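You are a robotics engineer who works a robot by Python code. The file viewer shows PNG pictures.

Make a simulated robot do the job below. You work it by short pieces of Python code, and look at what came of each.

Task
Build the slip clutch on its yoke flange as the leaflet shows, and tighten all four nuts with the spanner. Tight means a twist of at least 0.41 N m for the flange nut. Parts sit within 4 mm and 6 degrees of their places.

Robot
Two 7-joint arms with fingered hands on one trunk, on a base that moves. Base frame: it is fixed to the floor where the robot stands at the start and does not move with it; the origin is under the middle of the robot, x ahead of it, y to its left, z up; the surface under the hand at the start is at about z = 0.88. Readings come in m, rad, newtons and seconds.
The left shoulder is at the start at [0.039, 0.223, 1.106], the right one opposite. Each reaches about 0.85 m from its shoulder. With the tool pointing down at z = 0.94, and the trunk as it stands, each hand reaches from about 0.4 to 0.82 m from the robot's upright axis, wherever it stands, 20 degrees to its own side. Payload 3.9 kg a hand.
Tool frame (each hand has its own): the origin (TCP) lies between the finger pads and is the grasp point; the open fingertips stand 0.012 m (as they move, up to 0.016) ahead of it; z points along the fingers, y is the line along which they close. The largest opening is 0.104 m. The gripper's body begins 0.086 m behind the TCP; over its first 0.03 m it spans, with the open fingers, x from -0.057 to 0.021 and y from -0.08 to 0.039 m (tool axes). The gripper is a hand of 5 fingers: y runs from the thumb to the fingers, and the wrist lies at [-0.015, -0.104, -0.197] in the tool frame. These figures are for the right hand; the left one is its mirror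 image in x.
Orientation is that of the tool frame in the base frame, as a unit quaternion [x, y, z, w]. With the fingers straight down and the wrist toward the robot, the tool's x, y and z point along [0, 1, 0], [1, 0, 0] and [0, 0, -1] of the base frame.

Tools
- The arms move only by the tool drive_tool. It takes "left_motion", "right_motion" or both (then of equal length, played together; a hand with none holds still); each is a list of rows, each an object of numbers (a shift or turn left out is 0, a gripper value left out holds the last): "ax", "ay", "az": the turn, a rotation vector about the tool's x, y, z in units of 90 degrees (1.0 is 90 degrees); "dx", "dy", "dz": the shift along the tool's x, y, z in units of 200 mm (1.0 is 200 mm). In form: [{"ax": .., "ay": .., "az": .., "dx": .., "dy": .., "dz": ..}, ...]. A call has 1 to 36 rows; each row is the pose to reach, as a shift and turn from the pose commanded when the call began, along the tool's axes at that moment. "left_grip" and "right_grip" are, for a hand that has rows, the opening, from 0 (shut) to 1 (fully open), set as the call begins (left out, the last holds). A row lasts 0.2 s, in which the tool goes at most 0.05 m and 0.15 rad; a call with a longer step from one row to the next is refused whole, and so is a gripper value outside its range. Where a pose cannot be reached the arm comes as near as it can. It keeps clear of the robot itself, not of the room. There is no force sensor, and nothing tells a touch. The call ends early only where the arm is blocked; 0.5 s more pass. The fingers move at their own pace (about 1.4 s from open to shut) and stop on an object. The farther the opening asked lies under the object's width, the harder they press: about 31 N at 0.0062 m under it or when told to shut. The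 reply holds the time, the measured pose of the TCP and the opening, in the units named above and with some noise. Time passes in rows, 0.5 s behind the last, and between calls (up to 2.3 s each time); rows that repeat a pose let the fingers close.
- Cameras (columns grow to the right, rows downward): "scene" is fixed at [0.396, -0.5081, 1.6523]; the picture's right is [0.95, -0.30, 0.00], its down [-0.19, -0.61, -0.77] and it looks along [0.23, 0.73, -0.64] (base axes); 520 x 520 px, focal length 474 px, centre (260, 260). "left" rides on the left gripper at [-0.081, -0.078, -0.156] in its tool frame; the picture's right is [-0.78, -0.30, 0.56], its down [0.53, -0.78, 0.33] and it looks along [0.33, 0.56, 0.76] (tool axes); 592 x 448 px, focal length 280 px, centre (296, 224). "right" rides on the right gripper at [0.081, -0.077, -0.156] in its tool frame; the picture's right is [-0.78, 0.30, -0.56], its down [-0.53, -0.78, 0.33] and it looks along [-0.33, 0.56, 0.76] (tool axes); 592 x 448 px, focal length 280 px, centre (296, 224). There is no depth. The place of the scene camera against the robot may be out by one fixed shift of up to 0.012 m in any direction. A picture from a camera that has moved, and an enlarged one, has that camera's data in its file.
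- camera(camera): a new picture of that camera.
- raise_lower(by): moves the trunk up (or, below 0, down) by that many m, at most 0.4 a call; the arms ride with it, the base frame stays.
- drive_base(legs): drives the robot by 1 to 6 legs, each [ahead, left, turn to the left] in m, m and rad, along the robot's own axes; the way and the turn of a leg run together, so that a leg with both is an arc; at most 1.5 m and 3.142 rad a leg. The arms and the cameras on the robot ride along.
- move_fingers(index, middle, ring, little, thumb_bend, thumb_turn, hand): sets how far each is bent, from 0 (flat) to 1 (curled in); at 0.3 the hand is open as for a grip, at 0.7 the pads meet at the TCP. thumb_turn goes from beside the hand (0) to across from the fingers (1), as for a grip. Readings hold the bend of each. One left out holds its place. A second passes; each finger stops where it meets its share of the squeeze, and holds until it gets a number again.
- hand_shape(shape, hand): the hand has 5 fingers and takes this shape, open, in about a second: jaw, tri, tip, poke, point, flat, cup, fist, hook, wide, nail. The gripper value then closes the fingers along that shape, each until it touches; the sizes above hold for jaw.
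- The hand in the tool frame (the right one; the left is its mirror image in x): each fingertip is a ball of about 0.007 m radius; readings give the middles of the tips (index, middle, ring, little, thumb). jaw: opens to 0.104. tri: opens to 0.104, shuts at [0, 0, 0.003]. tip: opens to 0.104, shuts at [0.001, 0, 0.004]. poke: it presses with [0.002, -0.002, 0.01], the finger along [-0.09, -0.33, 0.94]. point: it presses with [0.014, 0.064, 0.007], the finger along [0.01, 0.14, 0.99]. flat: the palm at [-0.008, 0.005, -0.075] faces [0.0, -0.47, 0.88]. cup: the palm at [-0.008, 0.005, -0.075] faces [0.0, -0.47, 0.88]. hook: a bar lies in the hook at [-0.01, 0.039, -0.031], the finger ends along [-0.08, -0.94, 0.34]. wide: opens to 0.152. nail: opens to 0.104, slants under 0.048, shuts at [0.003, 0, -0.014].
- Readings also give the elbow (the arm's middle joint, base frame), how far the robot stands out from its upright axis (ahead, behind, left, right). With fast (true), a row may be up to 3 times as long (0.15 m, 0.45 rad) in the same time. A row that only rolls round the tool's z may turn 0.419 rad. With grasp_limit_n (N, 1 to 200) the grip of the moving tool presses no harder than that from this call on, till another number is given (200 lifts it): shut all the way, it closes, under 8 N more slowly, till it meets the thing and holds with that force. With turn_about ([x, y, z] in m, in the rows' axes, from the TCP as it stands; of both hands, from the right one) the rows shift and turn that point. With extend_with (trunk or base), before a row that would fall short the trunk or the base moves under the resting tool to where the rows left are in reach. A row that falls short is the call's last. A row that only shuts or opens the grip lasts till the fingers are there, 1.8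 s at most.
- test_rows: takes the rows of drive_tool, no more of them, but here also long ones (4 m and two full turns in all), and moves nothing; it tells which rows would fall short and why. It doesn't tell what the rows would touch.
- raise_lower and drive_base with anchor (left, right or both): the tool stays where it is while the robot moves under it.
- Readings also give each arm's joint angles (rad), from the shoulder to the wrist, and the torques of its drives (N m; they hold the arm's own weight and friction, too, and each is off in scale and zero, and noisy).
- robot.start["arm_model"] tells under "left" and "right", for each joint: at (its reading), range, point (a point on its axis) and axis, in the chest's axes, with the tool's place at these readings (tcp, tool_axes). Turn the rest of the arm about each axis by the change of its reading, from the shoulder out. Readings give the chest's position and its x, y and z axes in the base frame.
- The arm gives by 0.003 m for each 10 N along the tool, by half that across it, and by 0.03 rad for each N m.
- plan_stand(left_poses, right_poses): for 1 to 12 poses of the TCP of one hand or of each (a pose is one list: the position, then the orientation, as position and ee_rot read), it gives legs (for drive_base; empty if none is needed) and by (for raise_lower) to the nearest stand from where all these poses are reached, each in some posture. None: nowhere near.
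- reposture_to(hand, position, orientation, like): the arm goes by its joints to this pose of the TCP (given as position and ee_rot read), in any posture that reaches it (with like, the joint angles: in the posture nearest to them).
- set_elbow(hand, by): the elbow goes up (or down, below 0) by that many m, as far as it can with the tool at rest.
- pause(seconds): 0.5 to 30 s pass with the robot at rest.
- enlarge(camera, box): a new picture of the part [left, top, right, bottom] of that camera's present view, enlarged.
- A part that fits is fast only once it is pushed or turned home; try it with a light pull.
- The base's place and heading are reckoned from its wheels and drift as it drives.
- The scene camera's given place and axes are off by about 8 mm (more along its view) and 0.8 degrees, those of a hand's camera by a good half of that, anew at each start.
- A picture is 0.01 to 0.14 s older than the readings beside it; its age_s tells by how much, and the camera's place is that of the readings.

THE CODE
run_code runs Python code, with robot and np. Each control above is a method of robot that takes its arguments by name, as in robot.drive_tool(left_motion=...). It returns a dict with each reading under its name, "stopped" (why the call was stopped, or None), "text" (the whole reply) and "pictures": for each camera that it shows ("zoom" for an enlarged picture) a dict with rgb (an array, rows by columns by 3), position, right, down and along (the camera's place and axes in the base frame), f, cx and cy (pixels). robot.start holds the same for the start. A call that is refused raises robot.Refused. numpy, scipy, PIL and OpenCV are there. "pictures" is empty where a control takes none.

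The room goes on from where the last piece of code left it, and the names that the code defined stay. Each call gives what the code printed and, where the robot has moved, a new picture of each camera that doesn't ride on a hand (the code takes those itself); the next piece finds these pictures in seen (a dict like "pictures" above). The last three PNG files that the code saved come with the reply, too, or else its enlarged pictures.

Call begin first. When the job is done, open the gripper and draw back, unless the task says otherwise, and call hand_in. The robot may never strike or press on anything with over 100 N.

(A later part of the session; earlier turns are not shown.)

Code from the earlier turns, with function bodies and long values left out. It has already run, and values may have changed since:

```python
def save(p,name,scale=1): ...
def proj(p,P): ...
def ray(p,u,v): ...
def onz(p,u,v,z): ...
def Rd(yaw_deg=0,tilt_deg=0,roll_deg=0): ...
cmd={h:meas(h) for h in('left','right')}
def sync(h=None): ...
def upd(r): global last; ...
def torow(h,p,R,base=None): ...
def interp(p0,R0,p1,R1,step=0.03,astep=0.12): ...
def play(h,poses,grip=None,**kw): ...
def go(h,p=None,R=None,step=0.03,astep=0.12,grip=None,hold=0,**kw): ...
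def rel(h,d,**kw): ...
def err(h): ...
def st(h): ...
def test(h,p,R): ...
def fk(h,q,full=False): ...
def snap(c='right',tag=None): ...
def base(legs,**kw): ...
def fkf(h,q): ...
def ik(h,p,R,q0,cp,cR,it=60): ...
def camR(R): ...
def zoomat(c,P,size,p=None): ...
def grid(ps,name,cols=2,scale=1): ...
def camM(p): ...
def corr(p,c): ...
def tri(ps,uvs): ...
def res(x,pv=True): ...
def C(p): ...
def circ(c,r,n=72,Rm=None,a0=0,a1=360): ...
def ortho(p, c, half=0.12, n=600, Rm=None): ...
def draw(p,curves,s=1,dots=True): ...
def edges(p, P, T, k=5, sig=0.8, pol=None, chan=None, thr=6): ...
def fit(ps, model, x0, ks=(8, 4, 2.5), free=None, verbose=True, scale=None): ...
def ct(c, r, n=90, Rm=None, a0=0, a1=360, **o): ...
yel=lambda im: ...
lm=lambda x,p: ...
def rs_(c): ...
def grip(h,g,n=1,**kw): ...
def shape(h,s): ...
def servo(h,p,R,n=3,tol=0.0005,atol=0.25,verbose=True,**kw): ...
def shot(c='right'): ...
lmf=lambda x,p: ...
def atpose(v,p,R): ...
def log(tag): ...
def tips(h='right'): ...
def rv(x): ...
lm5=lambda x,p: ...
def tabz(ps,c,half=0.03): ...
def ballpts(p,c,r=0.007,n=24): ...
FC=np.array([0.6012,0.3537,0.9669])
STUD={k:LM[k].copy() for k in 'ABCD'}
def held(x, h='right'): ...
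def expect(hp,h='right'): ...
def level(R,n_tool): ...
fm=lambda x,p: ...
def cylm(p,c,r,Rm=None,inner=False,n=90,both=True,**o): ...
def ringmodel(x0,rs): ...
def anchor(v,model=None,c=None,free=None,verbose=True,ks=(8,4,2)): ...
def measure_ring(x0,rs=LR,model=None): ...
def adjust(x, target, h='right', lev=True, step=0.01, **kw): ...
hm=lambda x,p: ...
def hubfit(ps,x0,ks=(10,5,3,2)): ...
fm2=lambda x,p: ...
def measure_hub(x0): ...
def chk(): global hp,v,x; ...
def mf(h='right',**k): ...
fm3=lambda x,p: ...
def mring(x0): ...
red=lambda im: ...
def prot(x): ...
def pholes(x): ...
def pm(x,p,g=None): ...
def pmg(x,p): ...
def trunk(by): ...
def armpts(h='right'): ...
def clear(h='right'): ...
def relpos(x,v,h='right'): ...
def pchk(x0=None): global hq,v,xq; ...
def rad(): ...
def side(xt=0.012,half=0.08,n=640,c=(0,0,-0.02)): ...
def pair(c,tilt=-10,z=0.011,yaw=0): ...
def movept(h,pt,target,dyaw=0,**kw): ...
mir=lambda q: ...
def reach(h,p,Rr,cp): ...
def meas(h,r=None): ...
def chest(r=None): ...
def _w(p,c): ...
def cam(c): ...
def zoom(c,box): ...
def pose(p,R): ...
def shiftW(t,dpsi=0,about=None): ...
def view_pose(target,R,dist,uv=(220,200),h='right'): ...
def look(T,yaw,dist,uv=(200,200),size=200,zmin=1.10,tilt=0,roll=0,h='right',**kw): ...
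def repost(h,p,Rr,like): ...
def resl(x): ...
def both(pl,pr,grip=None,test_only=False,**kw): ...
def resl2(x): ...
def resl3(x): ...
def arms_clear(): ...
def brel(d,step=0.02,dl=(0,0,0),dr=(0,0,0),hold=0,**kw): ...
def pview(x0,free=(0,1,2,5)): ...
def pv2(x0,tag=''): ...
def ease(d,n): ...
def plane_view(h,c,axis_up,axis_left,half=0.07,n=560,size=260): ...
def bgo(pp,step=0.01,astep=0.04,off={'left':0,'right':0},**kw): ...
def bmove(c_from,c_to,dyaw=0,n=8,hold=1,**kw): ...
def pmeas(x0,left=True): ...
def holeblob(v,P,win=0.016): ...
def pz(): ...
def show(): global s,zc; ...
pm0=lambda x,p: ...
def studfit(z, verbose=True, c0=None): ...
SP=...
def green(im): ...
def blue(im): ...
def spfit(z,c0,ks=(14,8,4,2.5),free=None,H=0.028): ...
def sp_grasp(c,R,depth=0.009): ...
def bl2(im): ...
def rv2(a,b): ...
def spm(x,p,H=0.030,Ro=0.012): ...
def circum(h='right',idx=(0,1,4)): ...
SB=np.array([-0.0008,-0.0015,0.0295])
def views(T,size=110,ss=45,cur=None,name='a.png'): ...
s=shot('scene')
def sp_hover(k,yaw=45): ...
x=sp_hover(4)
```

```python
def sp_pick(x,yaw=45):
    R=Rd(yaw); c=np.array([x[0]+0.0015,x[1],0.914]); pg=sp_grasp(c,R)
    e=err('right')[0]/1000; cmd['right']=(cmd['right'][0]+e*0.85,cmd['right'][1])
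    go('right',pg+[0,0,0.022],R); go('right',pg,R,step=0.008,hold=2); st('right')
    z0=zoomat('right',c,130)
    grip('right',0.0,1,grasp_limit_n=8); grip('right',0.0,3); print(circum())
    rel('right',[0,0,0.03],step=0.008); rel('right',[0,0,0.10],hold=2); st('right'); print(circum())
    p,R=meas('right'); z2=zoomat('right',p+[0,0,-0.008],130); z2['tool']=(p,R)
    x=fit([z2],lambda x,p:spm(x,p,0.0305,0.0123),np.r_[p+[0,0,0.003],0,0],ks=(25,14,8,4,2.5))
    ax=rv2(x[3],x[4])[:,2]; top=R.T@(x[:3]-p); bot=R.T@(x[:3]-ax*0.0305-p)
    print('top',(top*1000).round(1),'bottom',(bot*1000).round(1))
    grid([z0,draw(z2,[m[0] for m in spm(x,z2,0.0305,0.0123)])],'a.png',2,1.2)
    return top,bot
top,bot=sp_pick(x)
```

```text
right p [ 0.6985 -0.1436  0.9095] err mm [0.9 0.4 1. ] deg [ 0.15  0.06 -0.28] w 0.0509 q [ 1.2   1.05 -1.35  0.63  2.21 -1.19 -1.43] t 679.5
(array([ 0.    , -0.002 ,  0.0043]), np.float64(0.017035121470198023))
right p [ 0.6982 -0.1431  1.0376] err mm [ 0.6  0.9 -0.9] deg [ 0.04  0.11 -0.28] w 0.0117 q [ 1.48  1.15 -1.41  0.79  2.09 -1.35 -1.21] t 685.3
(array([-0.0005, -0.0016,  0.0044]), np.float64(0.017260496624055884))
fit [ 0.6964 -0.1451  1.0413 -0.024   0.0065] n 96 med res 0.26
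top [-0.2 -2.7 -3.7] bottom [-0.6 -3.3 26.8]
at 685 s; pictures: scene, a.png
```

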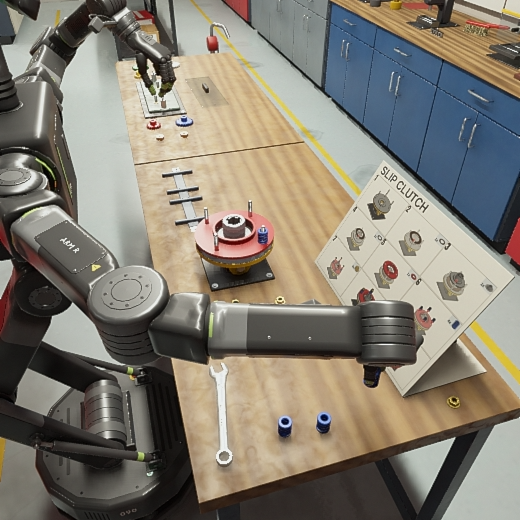

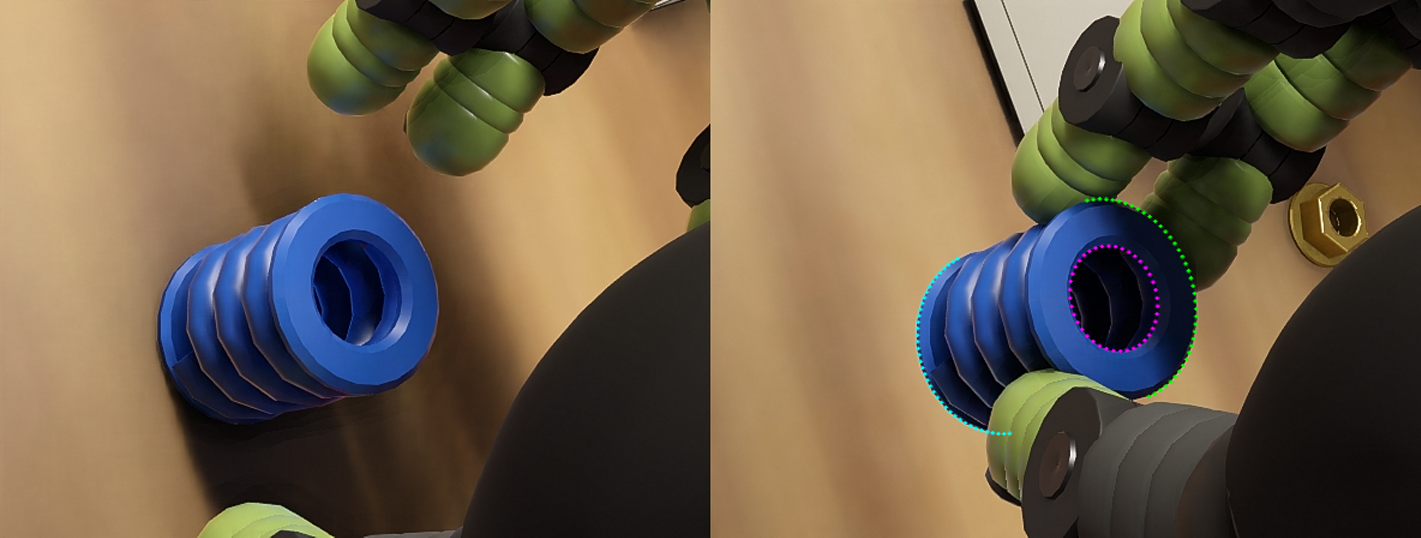

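```python
def sp_carry(k,top,bot,yaw=45):
    global SB
    c,_=circum(); SB=np.r_[c[:2]+(bot-top)[:2]*0.7+[0,-0.0003],0.0255]; print('SB',SB)
    R=Rd(yaw); tp=STUD[k]+[0,0,0.006]-R@SB
    go('right',[0.63,-0.03,1.09],Rd(45),step=0.04); go('right',[tp[0],tp[1],1.10],R,step=0.04); print('clear',clear())
    go('right',tp+[0,0,0.008],R,step=0.01,hold=2); e=err('right')[0]/1000; st('right')
    cmd['right']=(cmd['right'][0]+e*0.9,cmd['right'][1]); go('right',tp,R,hold=3); st('right'); print('clear',clear())
    p,Rr=meas('right')
    cur=[circ(STUD[k]-[0,0,0.0425],0.005,20),circ(STUD[k]+[0,0,0.006],0.0125,40)]
    return views(STUD[k]+[0,0,0.002],size=120,ss=50,cur=cur)
z,zs=sp_carry('B',top,bot)
```

```text
SB [-0.0008 -0.0024  0.0255]
clear 0.26171169307433834
right p [0.6614 0.4086 1.0723] err mm [ 3.1 -1.3  2.2] deg [-0.11  0.04 -0.28] w 0.0125 q [ 1.51  0.54 -1.4   1.84  1.22 -1.16  0.56] t 691.5
right p [0.6614 0.4105 1.0619] err mm [ 3.1  0.6 -0.2] deg [-0.11  0.04 -0.28] w 0.014 q [ 1.49  0.54 -1.41  1.86  1.19 -1.14  0.58] t 692.7
clear 0.2266346336308588
at 693 s; pictures: scene, a.png
```

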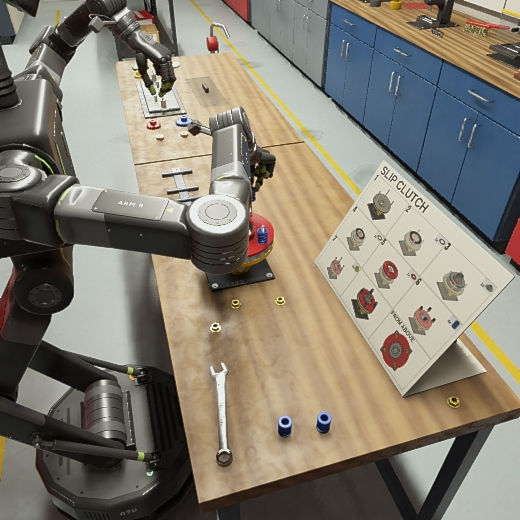

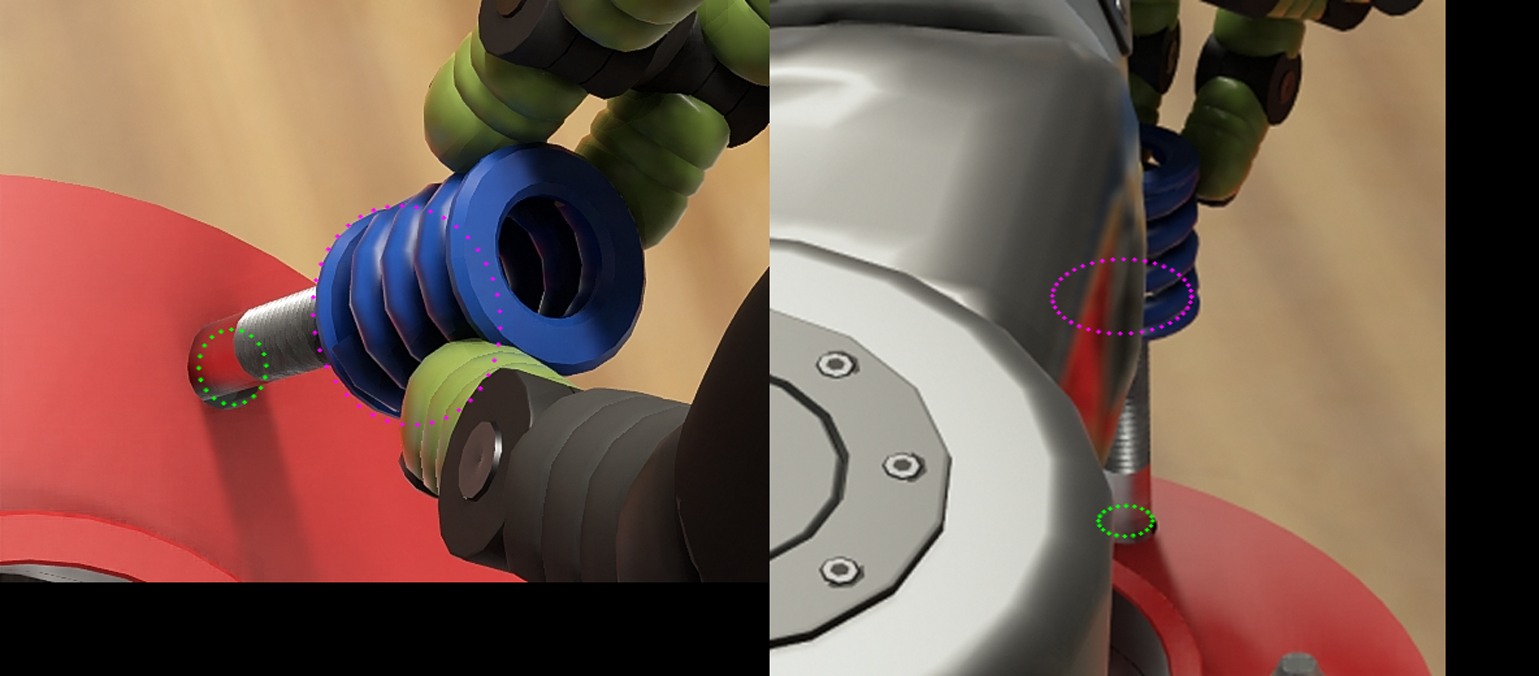

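```python
rel('right',[-0.0018,-0.0003,0])
rel('right',[0,0,-0.018],step=0.003,hold=2); st('right'); print(circum())
z,zs=views(STUD['B']+[0,0,-0.005],size=120)
```

```text
right p [0.6564 0.4111 1.0419] err mm [-0.1  1.5 -2.2] deg [-0.   -0.   -0.28] w 0.014 q [ 1.45  0.54 -1.43  1.87  1.14 -1.12  0.6 ] t 695.5
(array([-0.0005, -0.0012,  0.0039]), np.float64(0.016894257320392715))
at 696 s; pictures: scene, a.png
```

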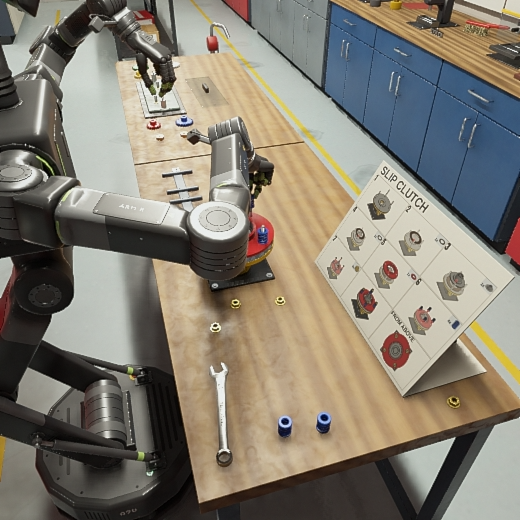

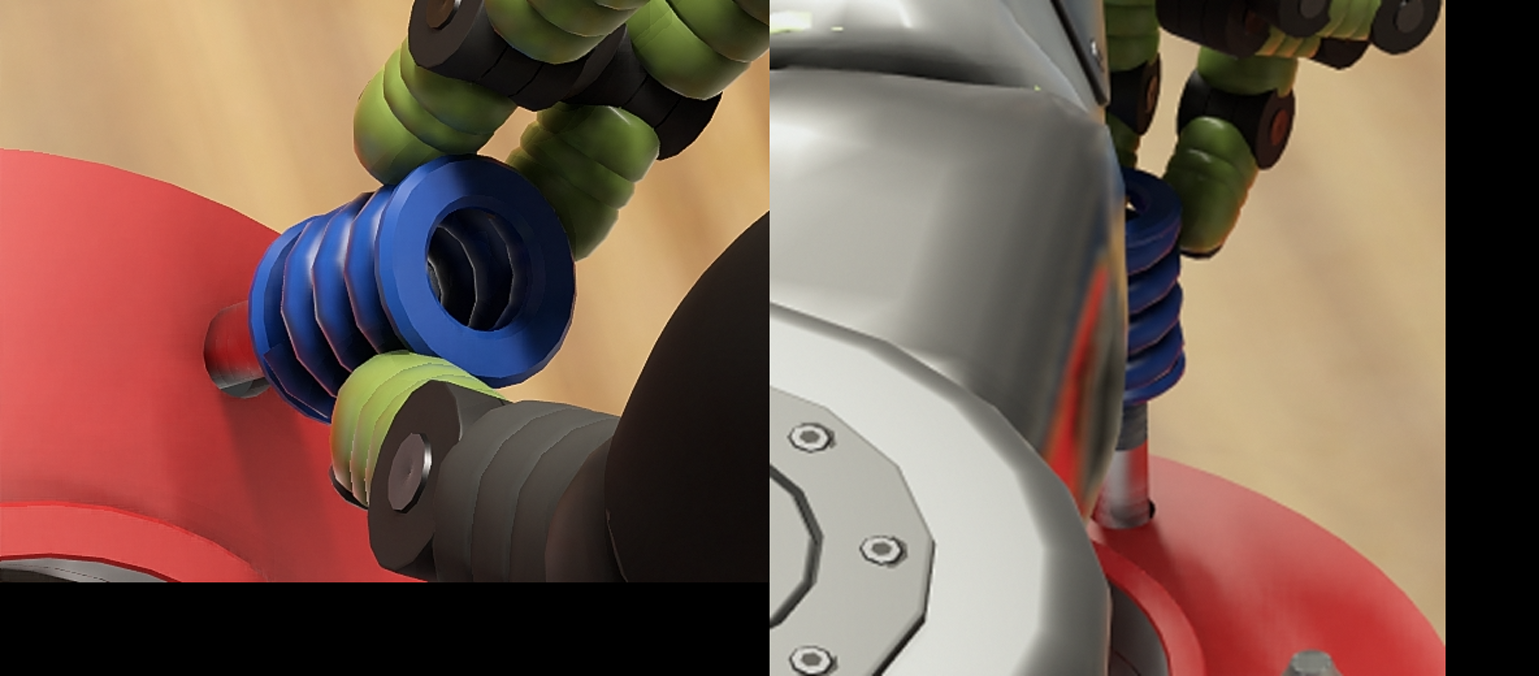

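```python
def sp_finish(k,dxy=(0,0),zt=1.0165):
    dz=zt-0.5*(meas('right')[0][2]+cmd['right'][0][2])
    rel('right',[dxy[0],dxy[1],dz/2],step=0.004); rel('right',[0,0,dz/2],step=0.003,hold=2); st('right')
    grip('right',0.34,3); 
    rel('right',[0,0,0.05],step=0.01,hold=1); st('right')
    return zoomat('right',STUD[k]+[0,0,-0.02],130)
zB=sp_finish('B',(0.0009,0)); save(zB,'b.png')
x=sp_hover(3)
```

```text
right p [0.6577 0.4097 1.0159] err mm [ 0.3  0.1 -1.7] deg [ 0.04  0.11 -0.18] w 0.0134 q [ 1.4   0.54 -1.45  1.86  1.09 -1.09  0.6 ] t 698.1
right p [0.6576 0.4108 1.0665] err mm [ 0.2  1.2 -1.1] deg [-0.   -0.   -0.18] w 0.0361 q [ 1.51  0.54 -1.41  1.86  1.21 -1.15  0.58] t 701.5
right p [ 0.6285 -0.1296  0.9415] err mm [-2.6 -0.5 -2. ] deg [ 0.11 -0.04 -0.18] w 0.0501 q [ 1.01  1.37 -1.21  1.16  2.17 -1.06 -1.24] t 708.2
fit [ 0.6301 -0.1281  0.9149] n 114 med res 0.45
at 708 s; pictures: scene, b.png, a.png
```

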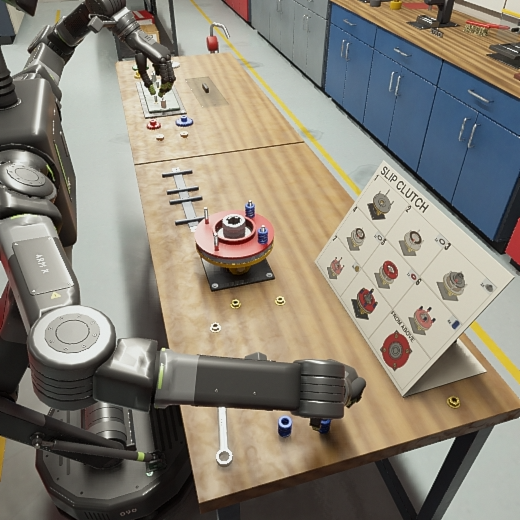

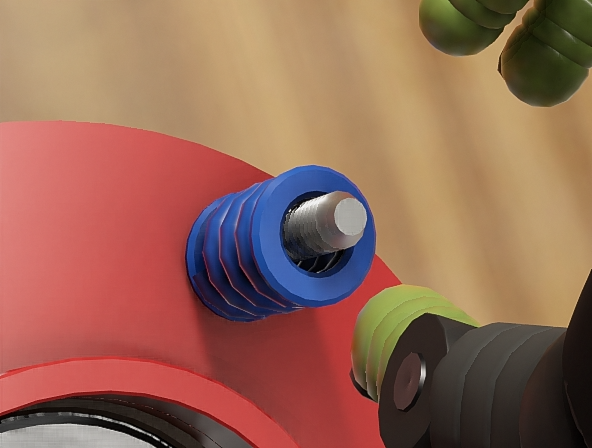

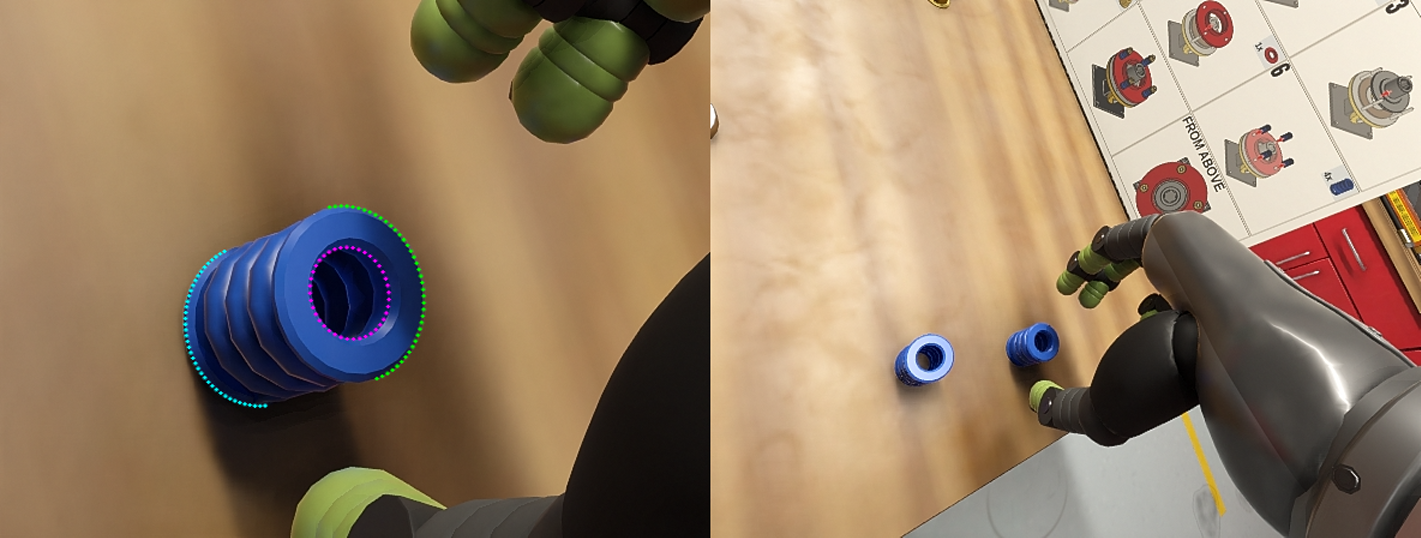

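```python
top,bot=sp_pick(x)
for k in 'AD':
    for yaw in (20,45,70): print(k,yaw,test('right',STUD[k]+[0,0,-0.015],Rd(yaw))[:200].split('\n')[0])
```

```text
right p [ 0.6299 -0.1275  0.9094] err mm [-1.   1.3  0.9] deg [ 0.11 -0.04 -0.18] w 0.0501 q [ 0.95  1.32 -1.22  1.11  2.2  -1.02 -1.3 ] t 710.5
(array([-0.0014, -0.0018,  0.0041]), np.float64(0.017630424425932295))
right p [ 0.6304 -0.1274  1.0388] err mm [-0.5  1.4  0.3] deg [-0.   -0.   -0.18] w 0.0167 q [ 1.16  1.41 -1.09  1.22  2.04 -1.27 -1.06] t 716.1
(array([-0.0014, -0.0012,  0.0038]), np.float64(0.017105760073989836))
fit [ 0.6299 -0.1286  1.0432 -0.0096  0.0097] n 88 med res 0.25
top [-0.5 -1.2 -4.4] bottom [-0.5 -1.6 26.1]
A 20 every row is in reach
A 45 every row is in reach
A 70 every row is in reach
D 20 every row is in reach
D 45 every row is in reach
D 70 every row is in reach
at 716 s; pictures: scene, a.png
```

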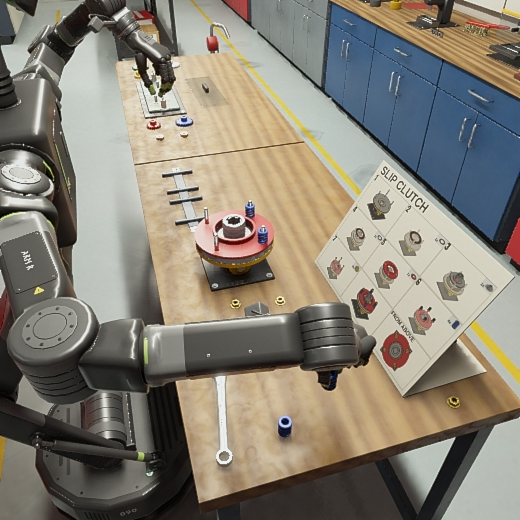

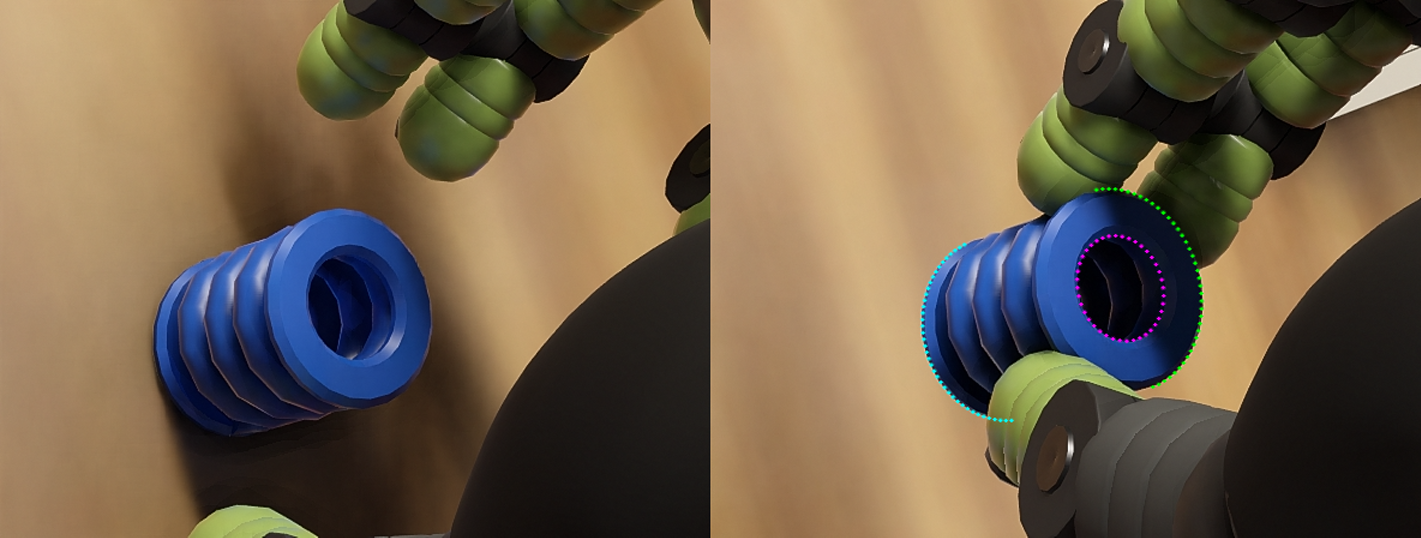

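```python
z,zs=sp_carry('A',top,bot)
```

```text
SB [-0.0014 -0.0018  0.0255]
clear 0.2590714539453609
right p [0.5493 0.4145 1.071 ] err mm [1.8 3.  1. ] deg [-0.   -0.   -0.18] w 0.0166 q [ 1.43  0.56 -1.32  2.24  1.08 -1.36  0.88] t 722.5
right p [0.5472 0.4084 1.0608] err mm [-0.3 -3.1 -1.2] deg [-0.   -0.   -0.18] w 0.0166 q [ 1.4   0.58 -1.34  2.26  1.05 -1.34  0.88] t 724.1
clear 0.2260631687946697
at 724 s; pictures: scene, a.png
```

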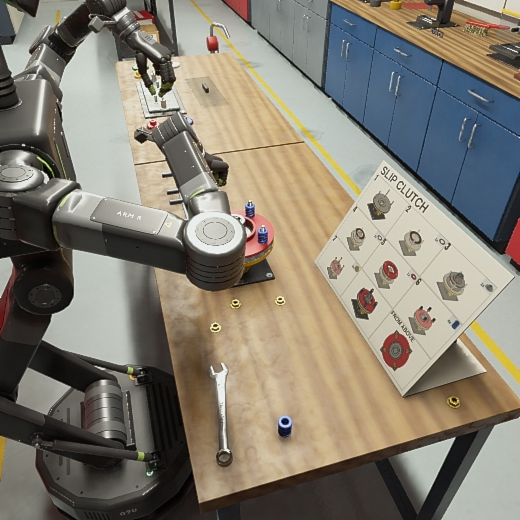

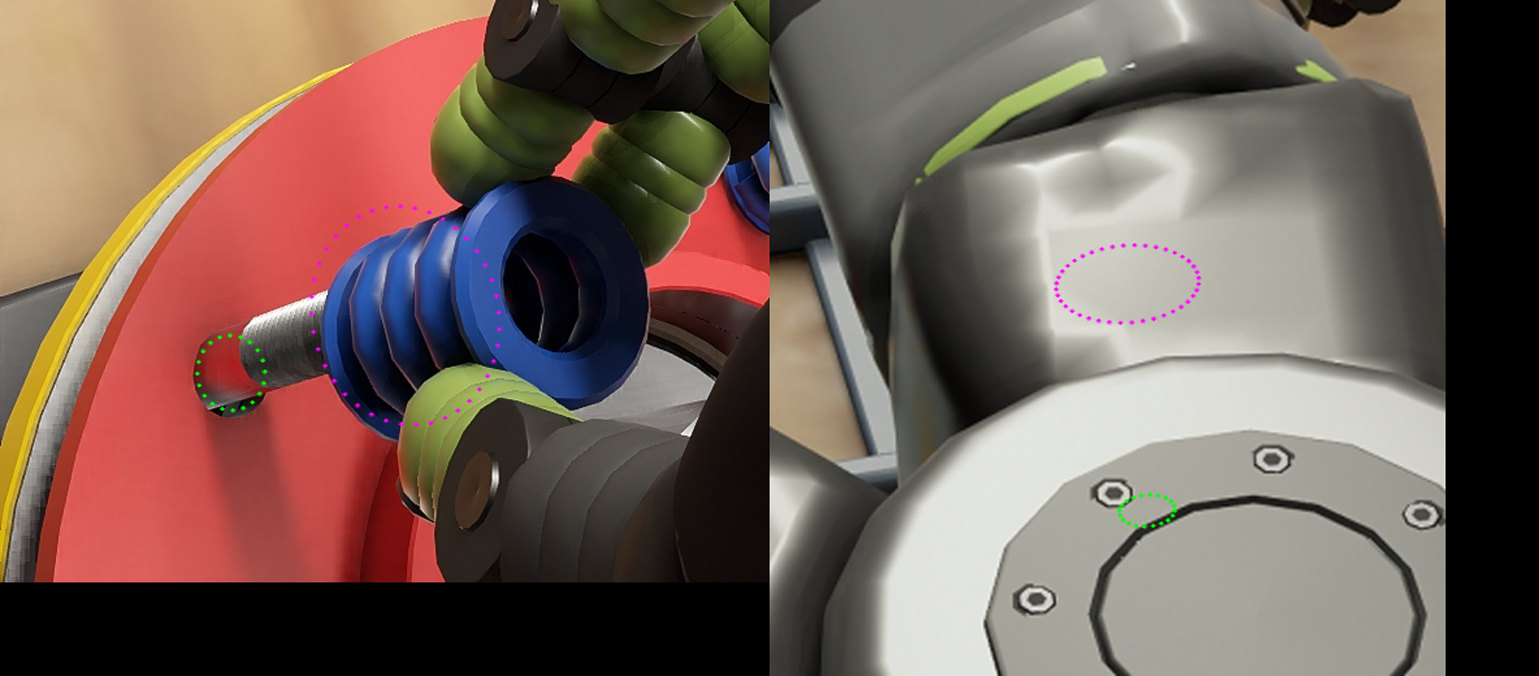

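```python
rel('right',[-0.0005,0.0028,0],hold=3); st('right')
k='A'; cur=[circ(STUD[k]-[0,0,0.0425],0.005,20),circ(STUD[k]+[0,0,0.006],0.0125,40)]
z=zoomat('right',STUD[k]+[0,0,0.002],120); grid([draw(z,cur)],'a.png',1,1.3)
```

```text
right p [0.5473 0.4116 1.0621] err mm [ 0.3 -2.7  0.1] deg [-0.   -0.   -0.18] w 0.0166 q [ 1.4   0.57 -1.34  2.25  1.05 -1.35  0.88] t 724.9
at 725 s; pictures: scene, a.png
```

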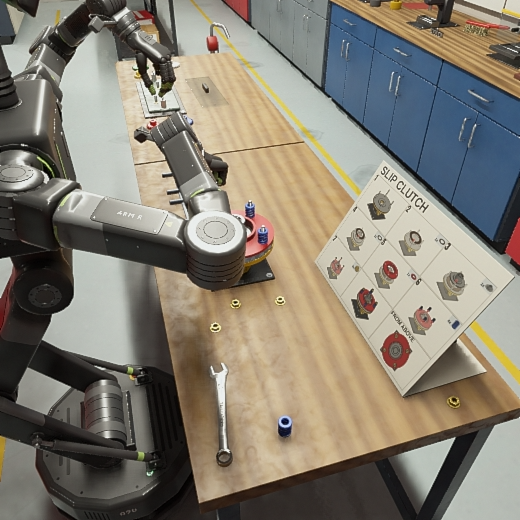

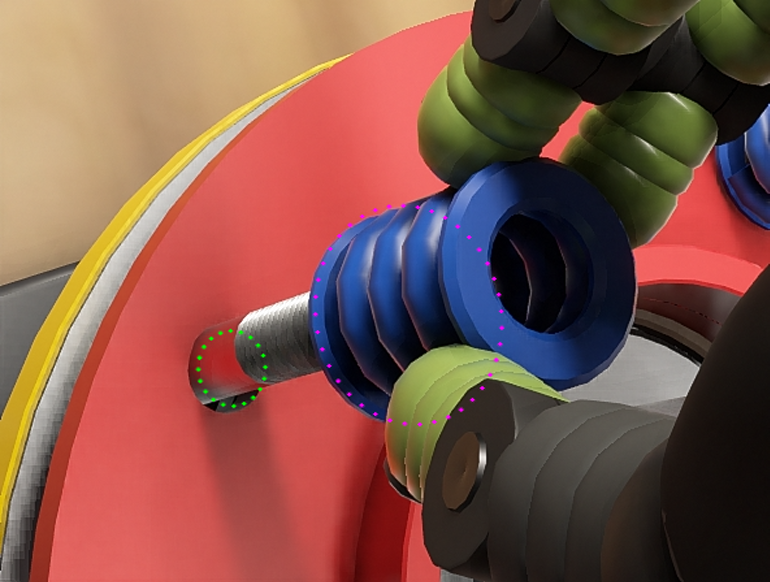

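```python
rel('right',[0,0,-0.018],step=0.003,hold=2); st('right'); print(circum())
z=zoomat('right',STUD[k]+[0,0,-0.005],120); grid([z],'a.png',1,1.3)
```

```text
right p [0.549  0.4128 1.0436] err mm [ 2.  -1.5 -0.4] deg [-0.   -0.   -0.18] w 0.0166 q [ 1.37  0.57 -1.37  2.25  1.   -1.33  0.88] t 726.6
(array([-0.0014, -0.0011,  0.0038]), np.float64(0.017036380279153353))
at 727 s; pictures: scene, a.png
```

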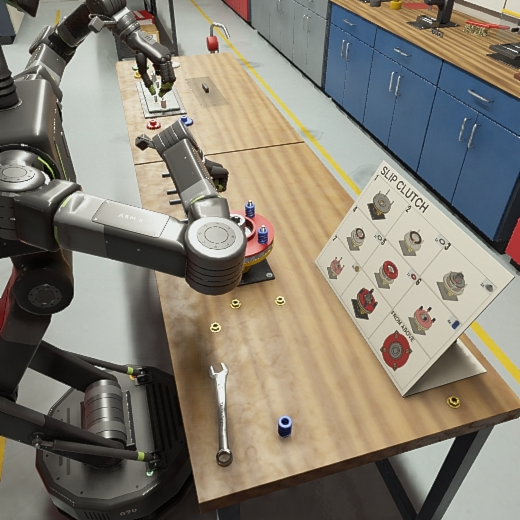

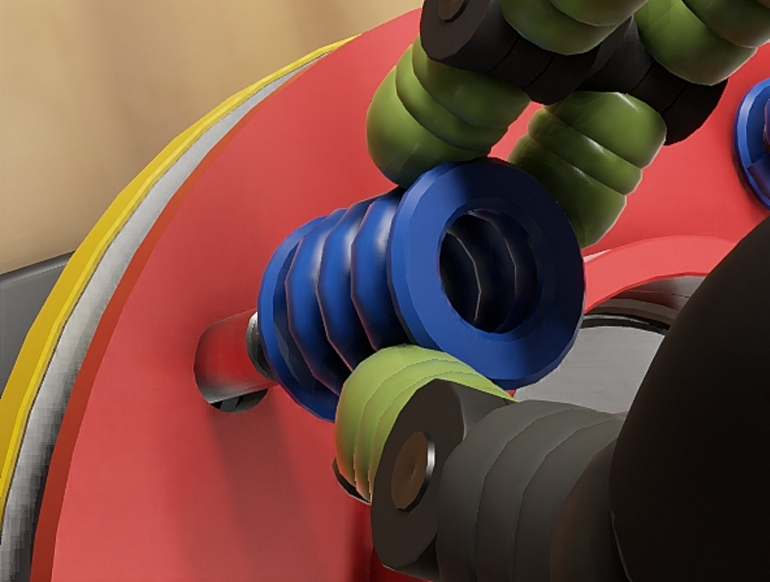

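```python
zA=sp_finish('A',(-0.0003,-0.0004),zt=1.0155); save(zA,'b.png')
x=sp_hover(2)
```

```text
right p [0.5485 0.4115 1.0168] err mm [ 1.8 -2.4  1.1] deg [-0.   -0.   -0.18] w 0.0166 q [ 1.33  0.58 -1.42  2.25  0.92 -1.28  0.89] t 729.2
right p [0.5477 0.4141 1.0657] err mm [ 1.   0.2 -0. ] deg [-0.   -0.   -0.18] w 0.0343 q [ 1.42  0.57 -1.33  2.25  1.07 -1.35  0.89] t 733.0
right p [ 0.561  -0.1123  0.9426] err mm [-2.7  2.  -0.9] deg [ 0.11 -0.04 -0.18] w 0.05 q [ 0.96  1.6  -1.31  1.47  2.28 -0.91 -1.25] t 739.4
fit [ 0.5618 -0.1141  0.9152] n 111 med res 0.48
at 739 s; pictures: scene, b.png, a.png
```

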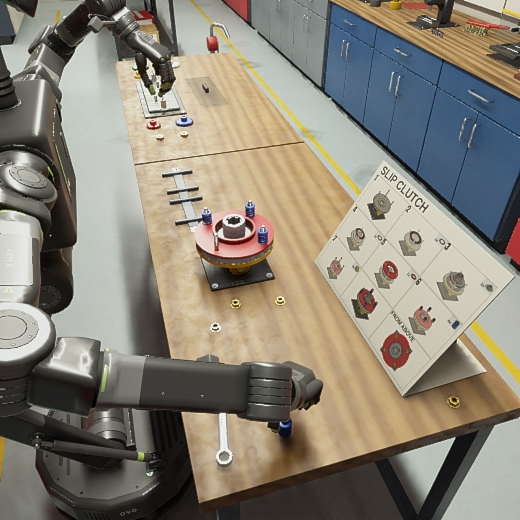

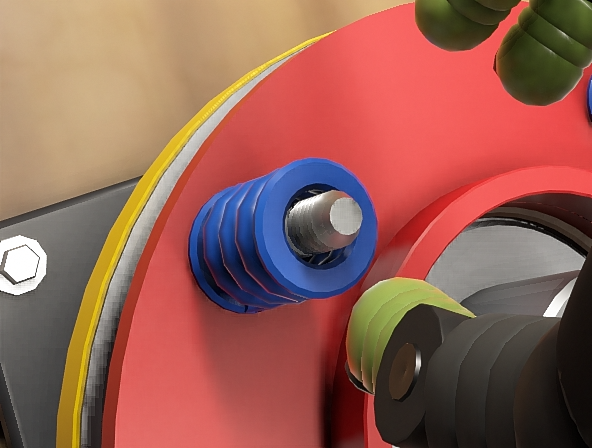

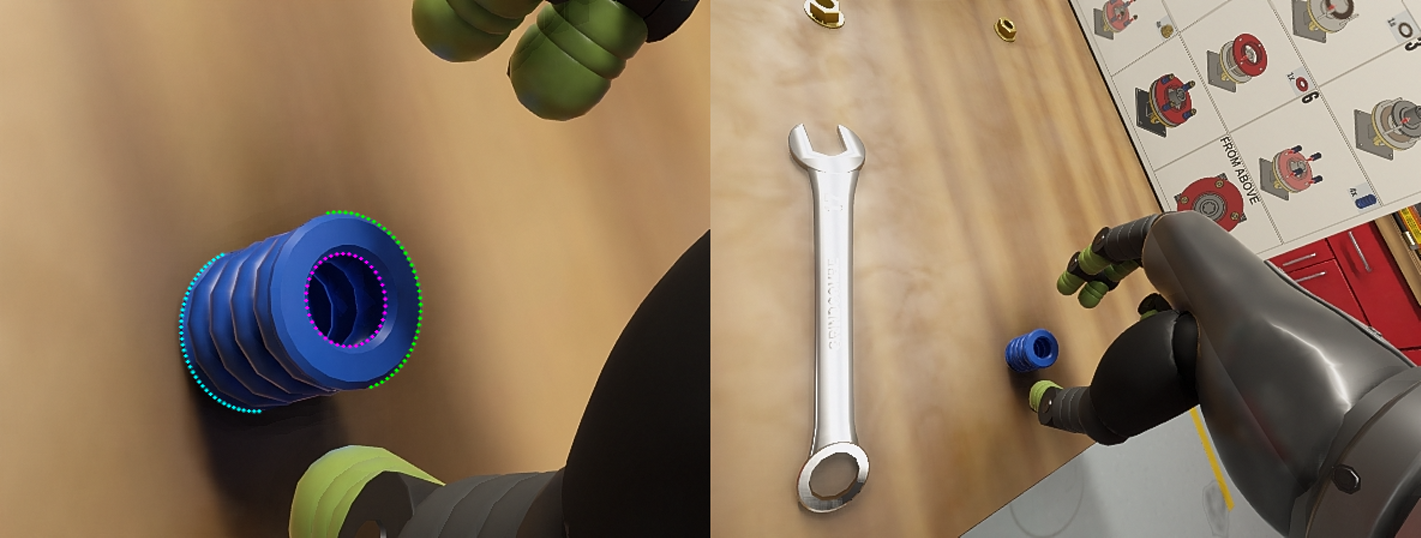

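```python
SPN_views=[shot('right'),zoomat('right',[0.477,0.05,0.888],130),zoomat('right',[0.445,-0.125,0.888],130)]
top,bot=sp_pick(x)
import shutil; shutil.copy('a.png','b.png')
z,zs=sp_carry('D',top,bot,yaw=20)
```

```text
right p [ 0.5648 -0.117   0.907 ] err mm [ 2.2 -2.2 -1.5] deg [ 0.11 -0.04 -0.18] w 0.05 q [ 0.91  1.54 -1.34  1.4   2.33 -0.86 -1.34] t 741.1
(array([ 0.0015, -0.002 ,  0.0041]), np.float64(0.01674705560409367))
right p [ 0.562  -0.1156  1.0412] err mm [-0.6 -0.8  2.7] deg [ 0.06 -0.15 -0.18] w 0.0121 q [ 1.05  1.66 -1.11  1.51  2.17 -1.14 -1.06] t 746.6
(array([ 0.002 , -0.0018,  0.0041]), np.float64(0.017273566235405782))
fit [ 0.5571 -0.1142  1.0437 -0.0498  0.0036] n 97 med res 0.23
top [ 4.5 -2.5 -2.5] bottom [ 3.5 -3.7 27.9]
SB [ 0.0013 -0.003   0.0255]
clear 0.28489123751555867
right p [0.5514 0.2975 1.071 ] err mm [ 2.8 -1.8  1. ] deg [-0.12  0.23 -0.37] w 0.012 q [ 1.32  0.85 -1.18  2.43  1.02 -1.57  1.12] t 751.9
right p [0.5484 0.2987 1.061 ] err mm [-0.2 -0.6 -1. ] deg [-0.09  0.07 -0.37] w 0.012 q [ 1.3   0.86 -1.19  2.44  0.98 -1.56  1.13] t 752.8
clear 0.2521981297968668
at 753 s; pictures: scene, b.png, a.png
```

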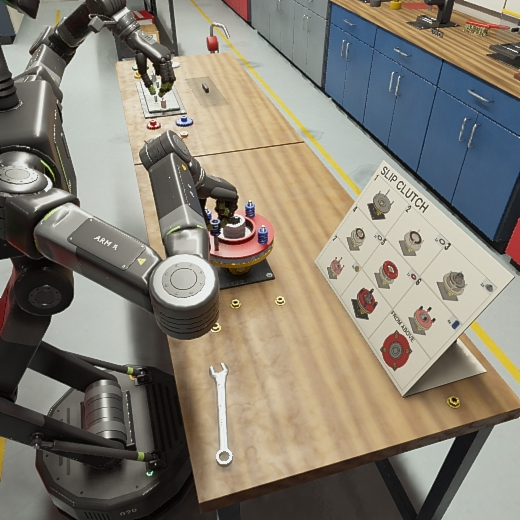

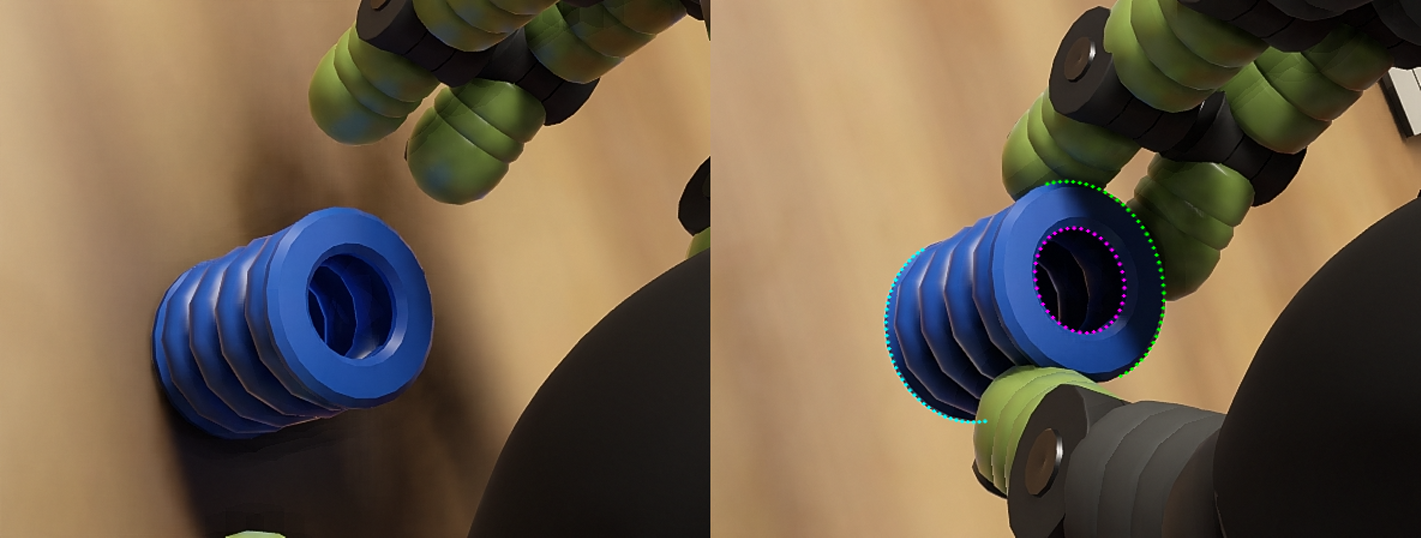

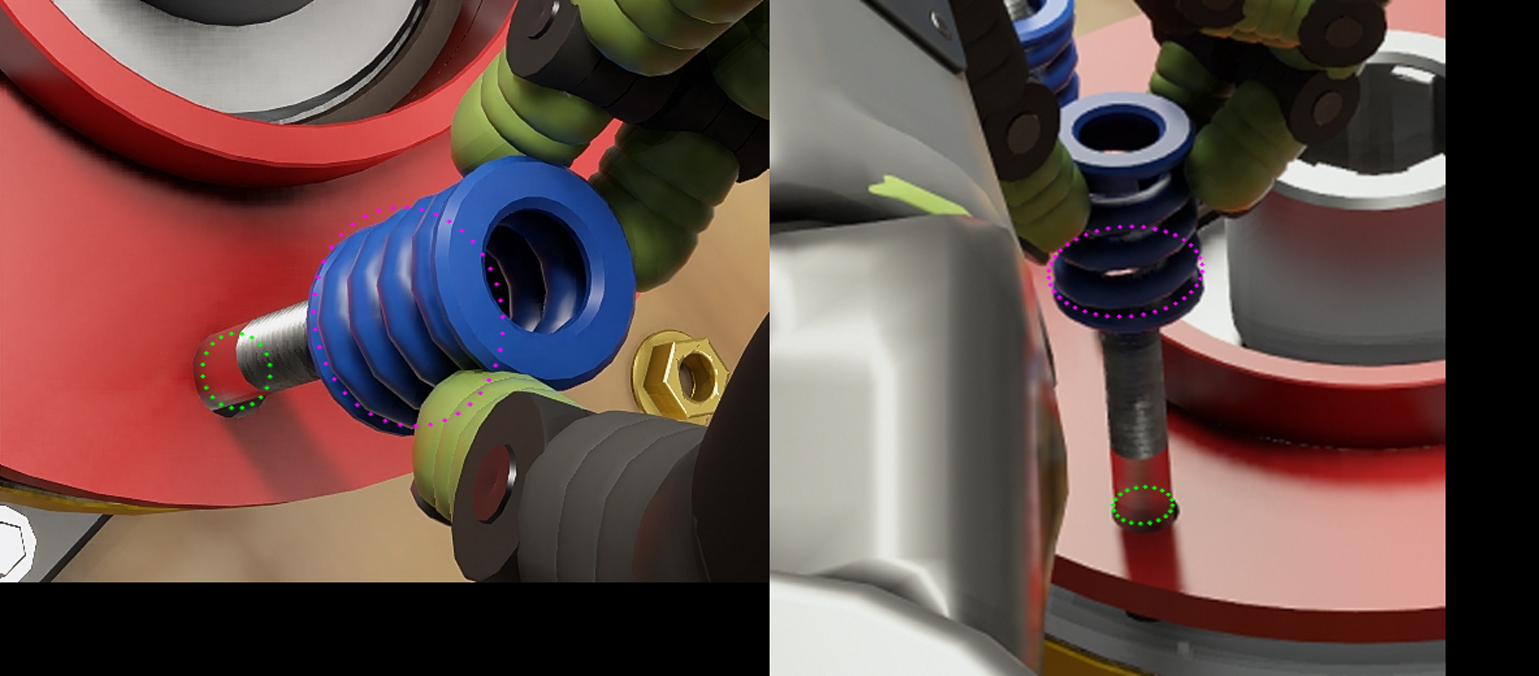

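```python
rel('right',[0.0002,0.0008,0])
rel('right',[0,0,-0.018],step=0.003,hold=2); st('right'); print(circum())
z,zs=views(STUD['D']+[0,0,-0.005],size=120)
```

```text
right p [0.5502 0.2983 1.0438] err mm [ 1.4 -1.8 -0.2] deg [-0.19  0.13 -0.05] w 0.0123 q [ 1.25  0.86 -1.22  2.44  0.92 -1.53  1.13] t 755.0
(array([ 0.0014, -0.0021,  0.0042]), np.float64(0.016917329090932087))
at 755 s; pictures: scene, a.png
```

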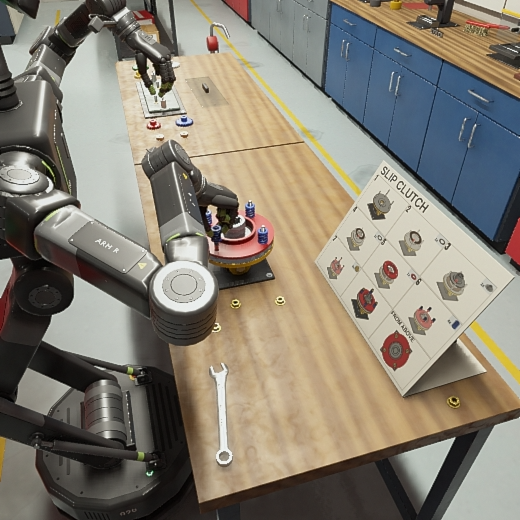

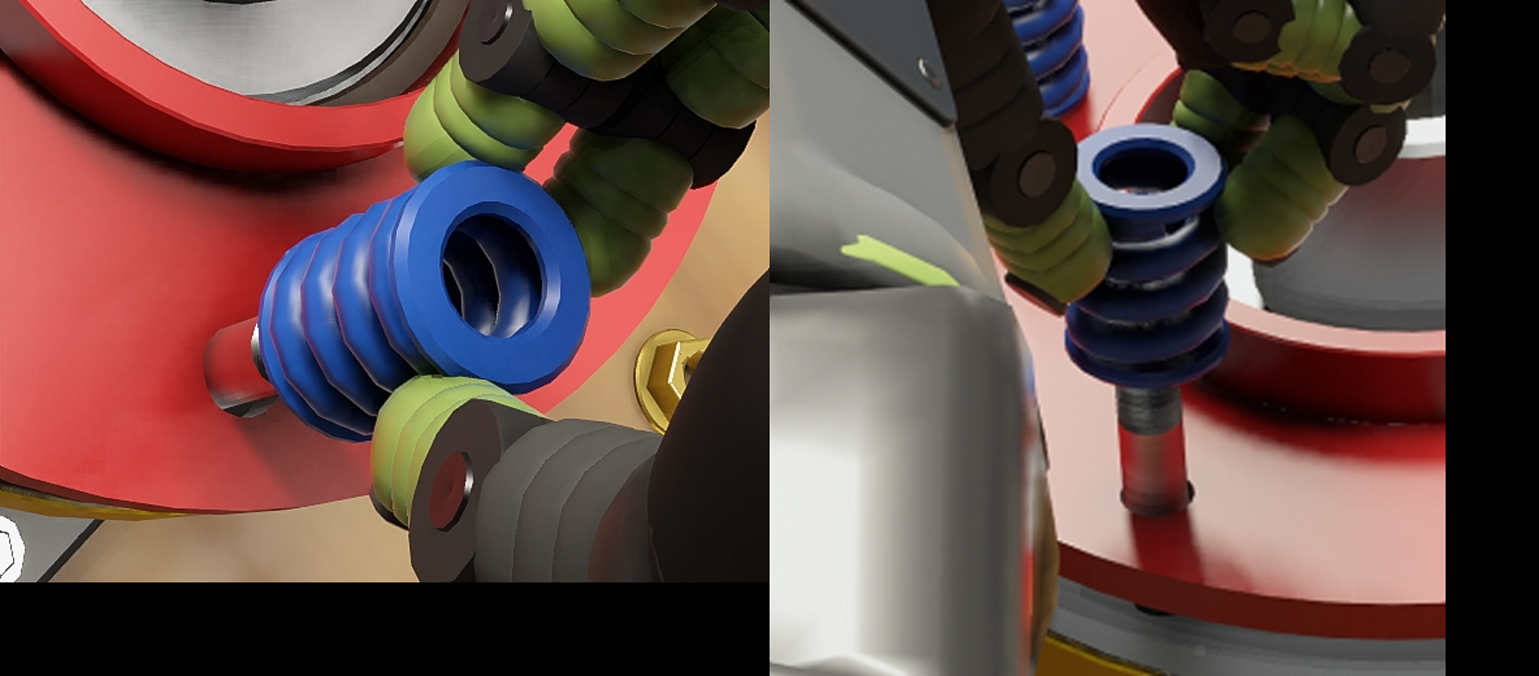

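```python
zD=sp_finish('D',(0,0),zt=1.017)
go('right',[0.62,0.20,1.08],Rd(45),hold=2); st('right')
zs=zoomat('scene',FC+[0,0,0.03],100); r=shot('right')
grid([zD,zs,r],'a.png',2,1.3)
```

```text
right p [0.5479 0.3004 1.017 ] err mm [-0.9  0.3 -0.1] deg [-0.19  0.13 -0.05] w 0.012 q [ 1.19  0.86 -1.26  2.44  0.82 -1.5   1.14] t 757.8
right p [0.5493 0.3007 1.0679] err mm [0.5 0.6 0.8] deg [-0.25  0.04 -0.37] w 0.033 q [ 1.3   0.84 -1.18  2.44  0.99 -1.57  1.13] t 761.2
right p [0.6175 0.199  1.0815] err mm [-2.5 -1.   1.5] deg [ 0.49  0.29 -0.39] w 0.033 q [ 1.24  1.15 -1.06  2.07  1.49 -1.17  0.11] t 762.9
at 763 s; pictures: scene, a.png
```

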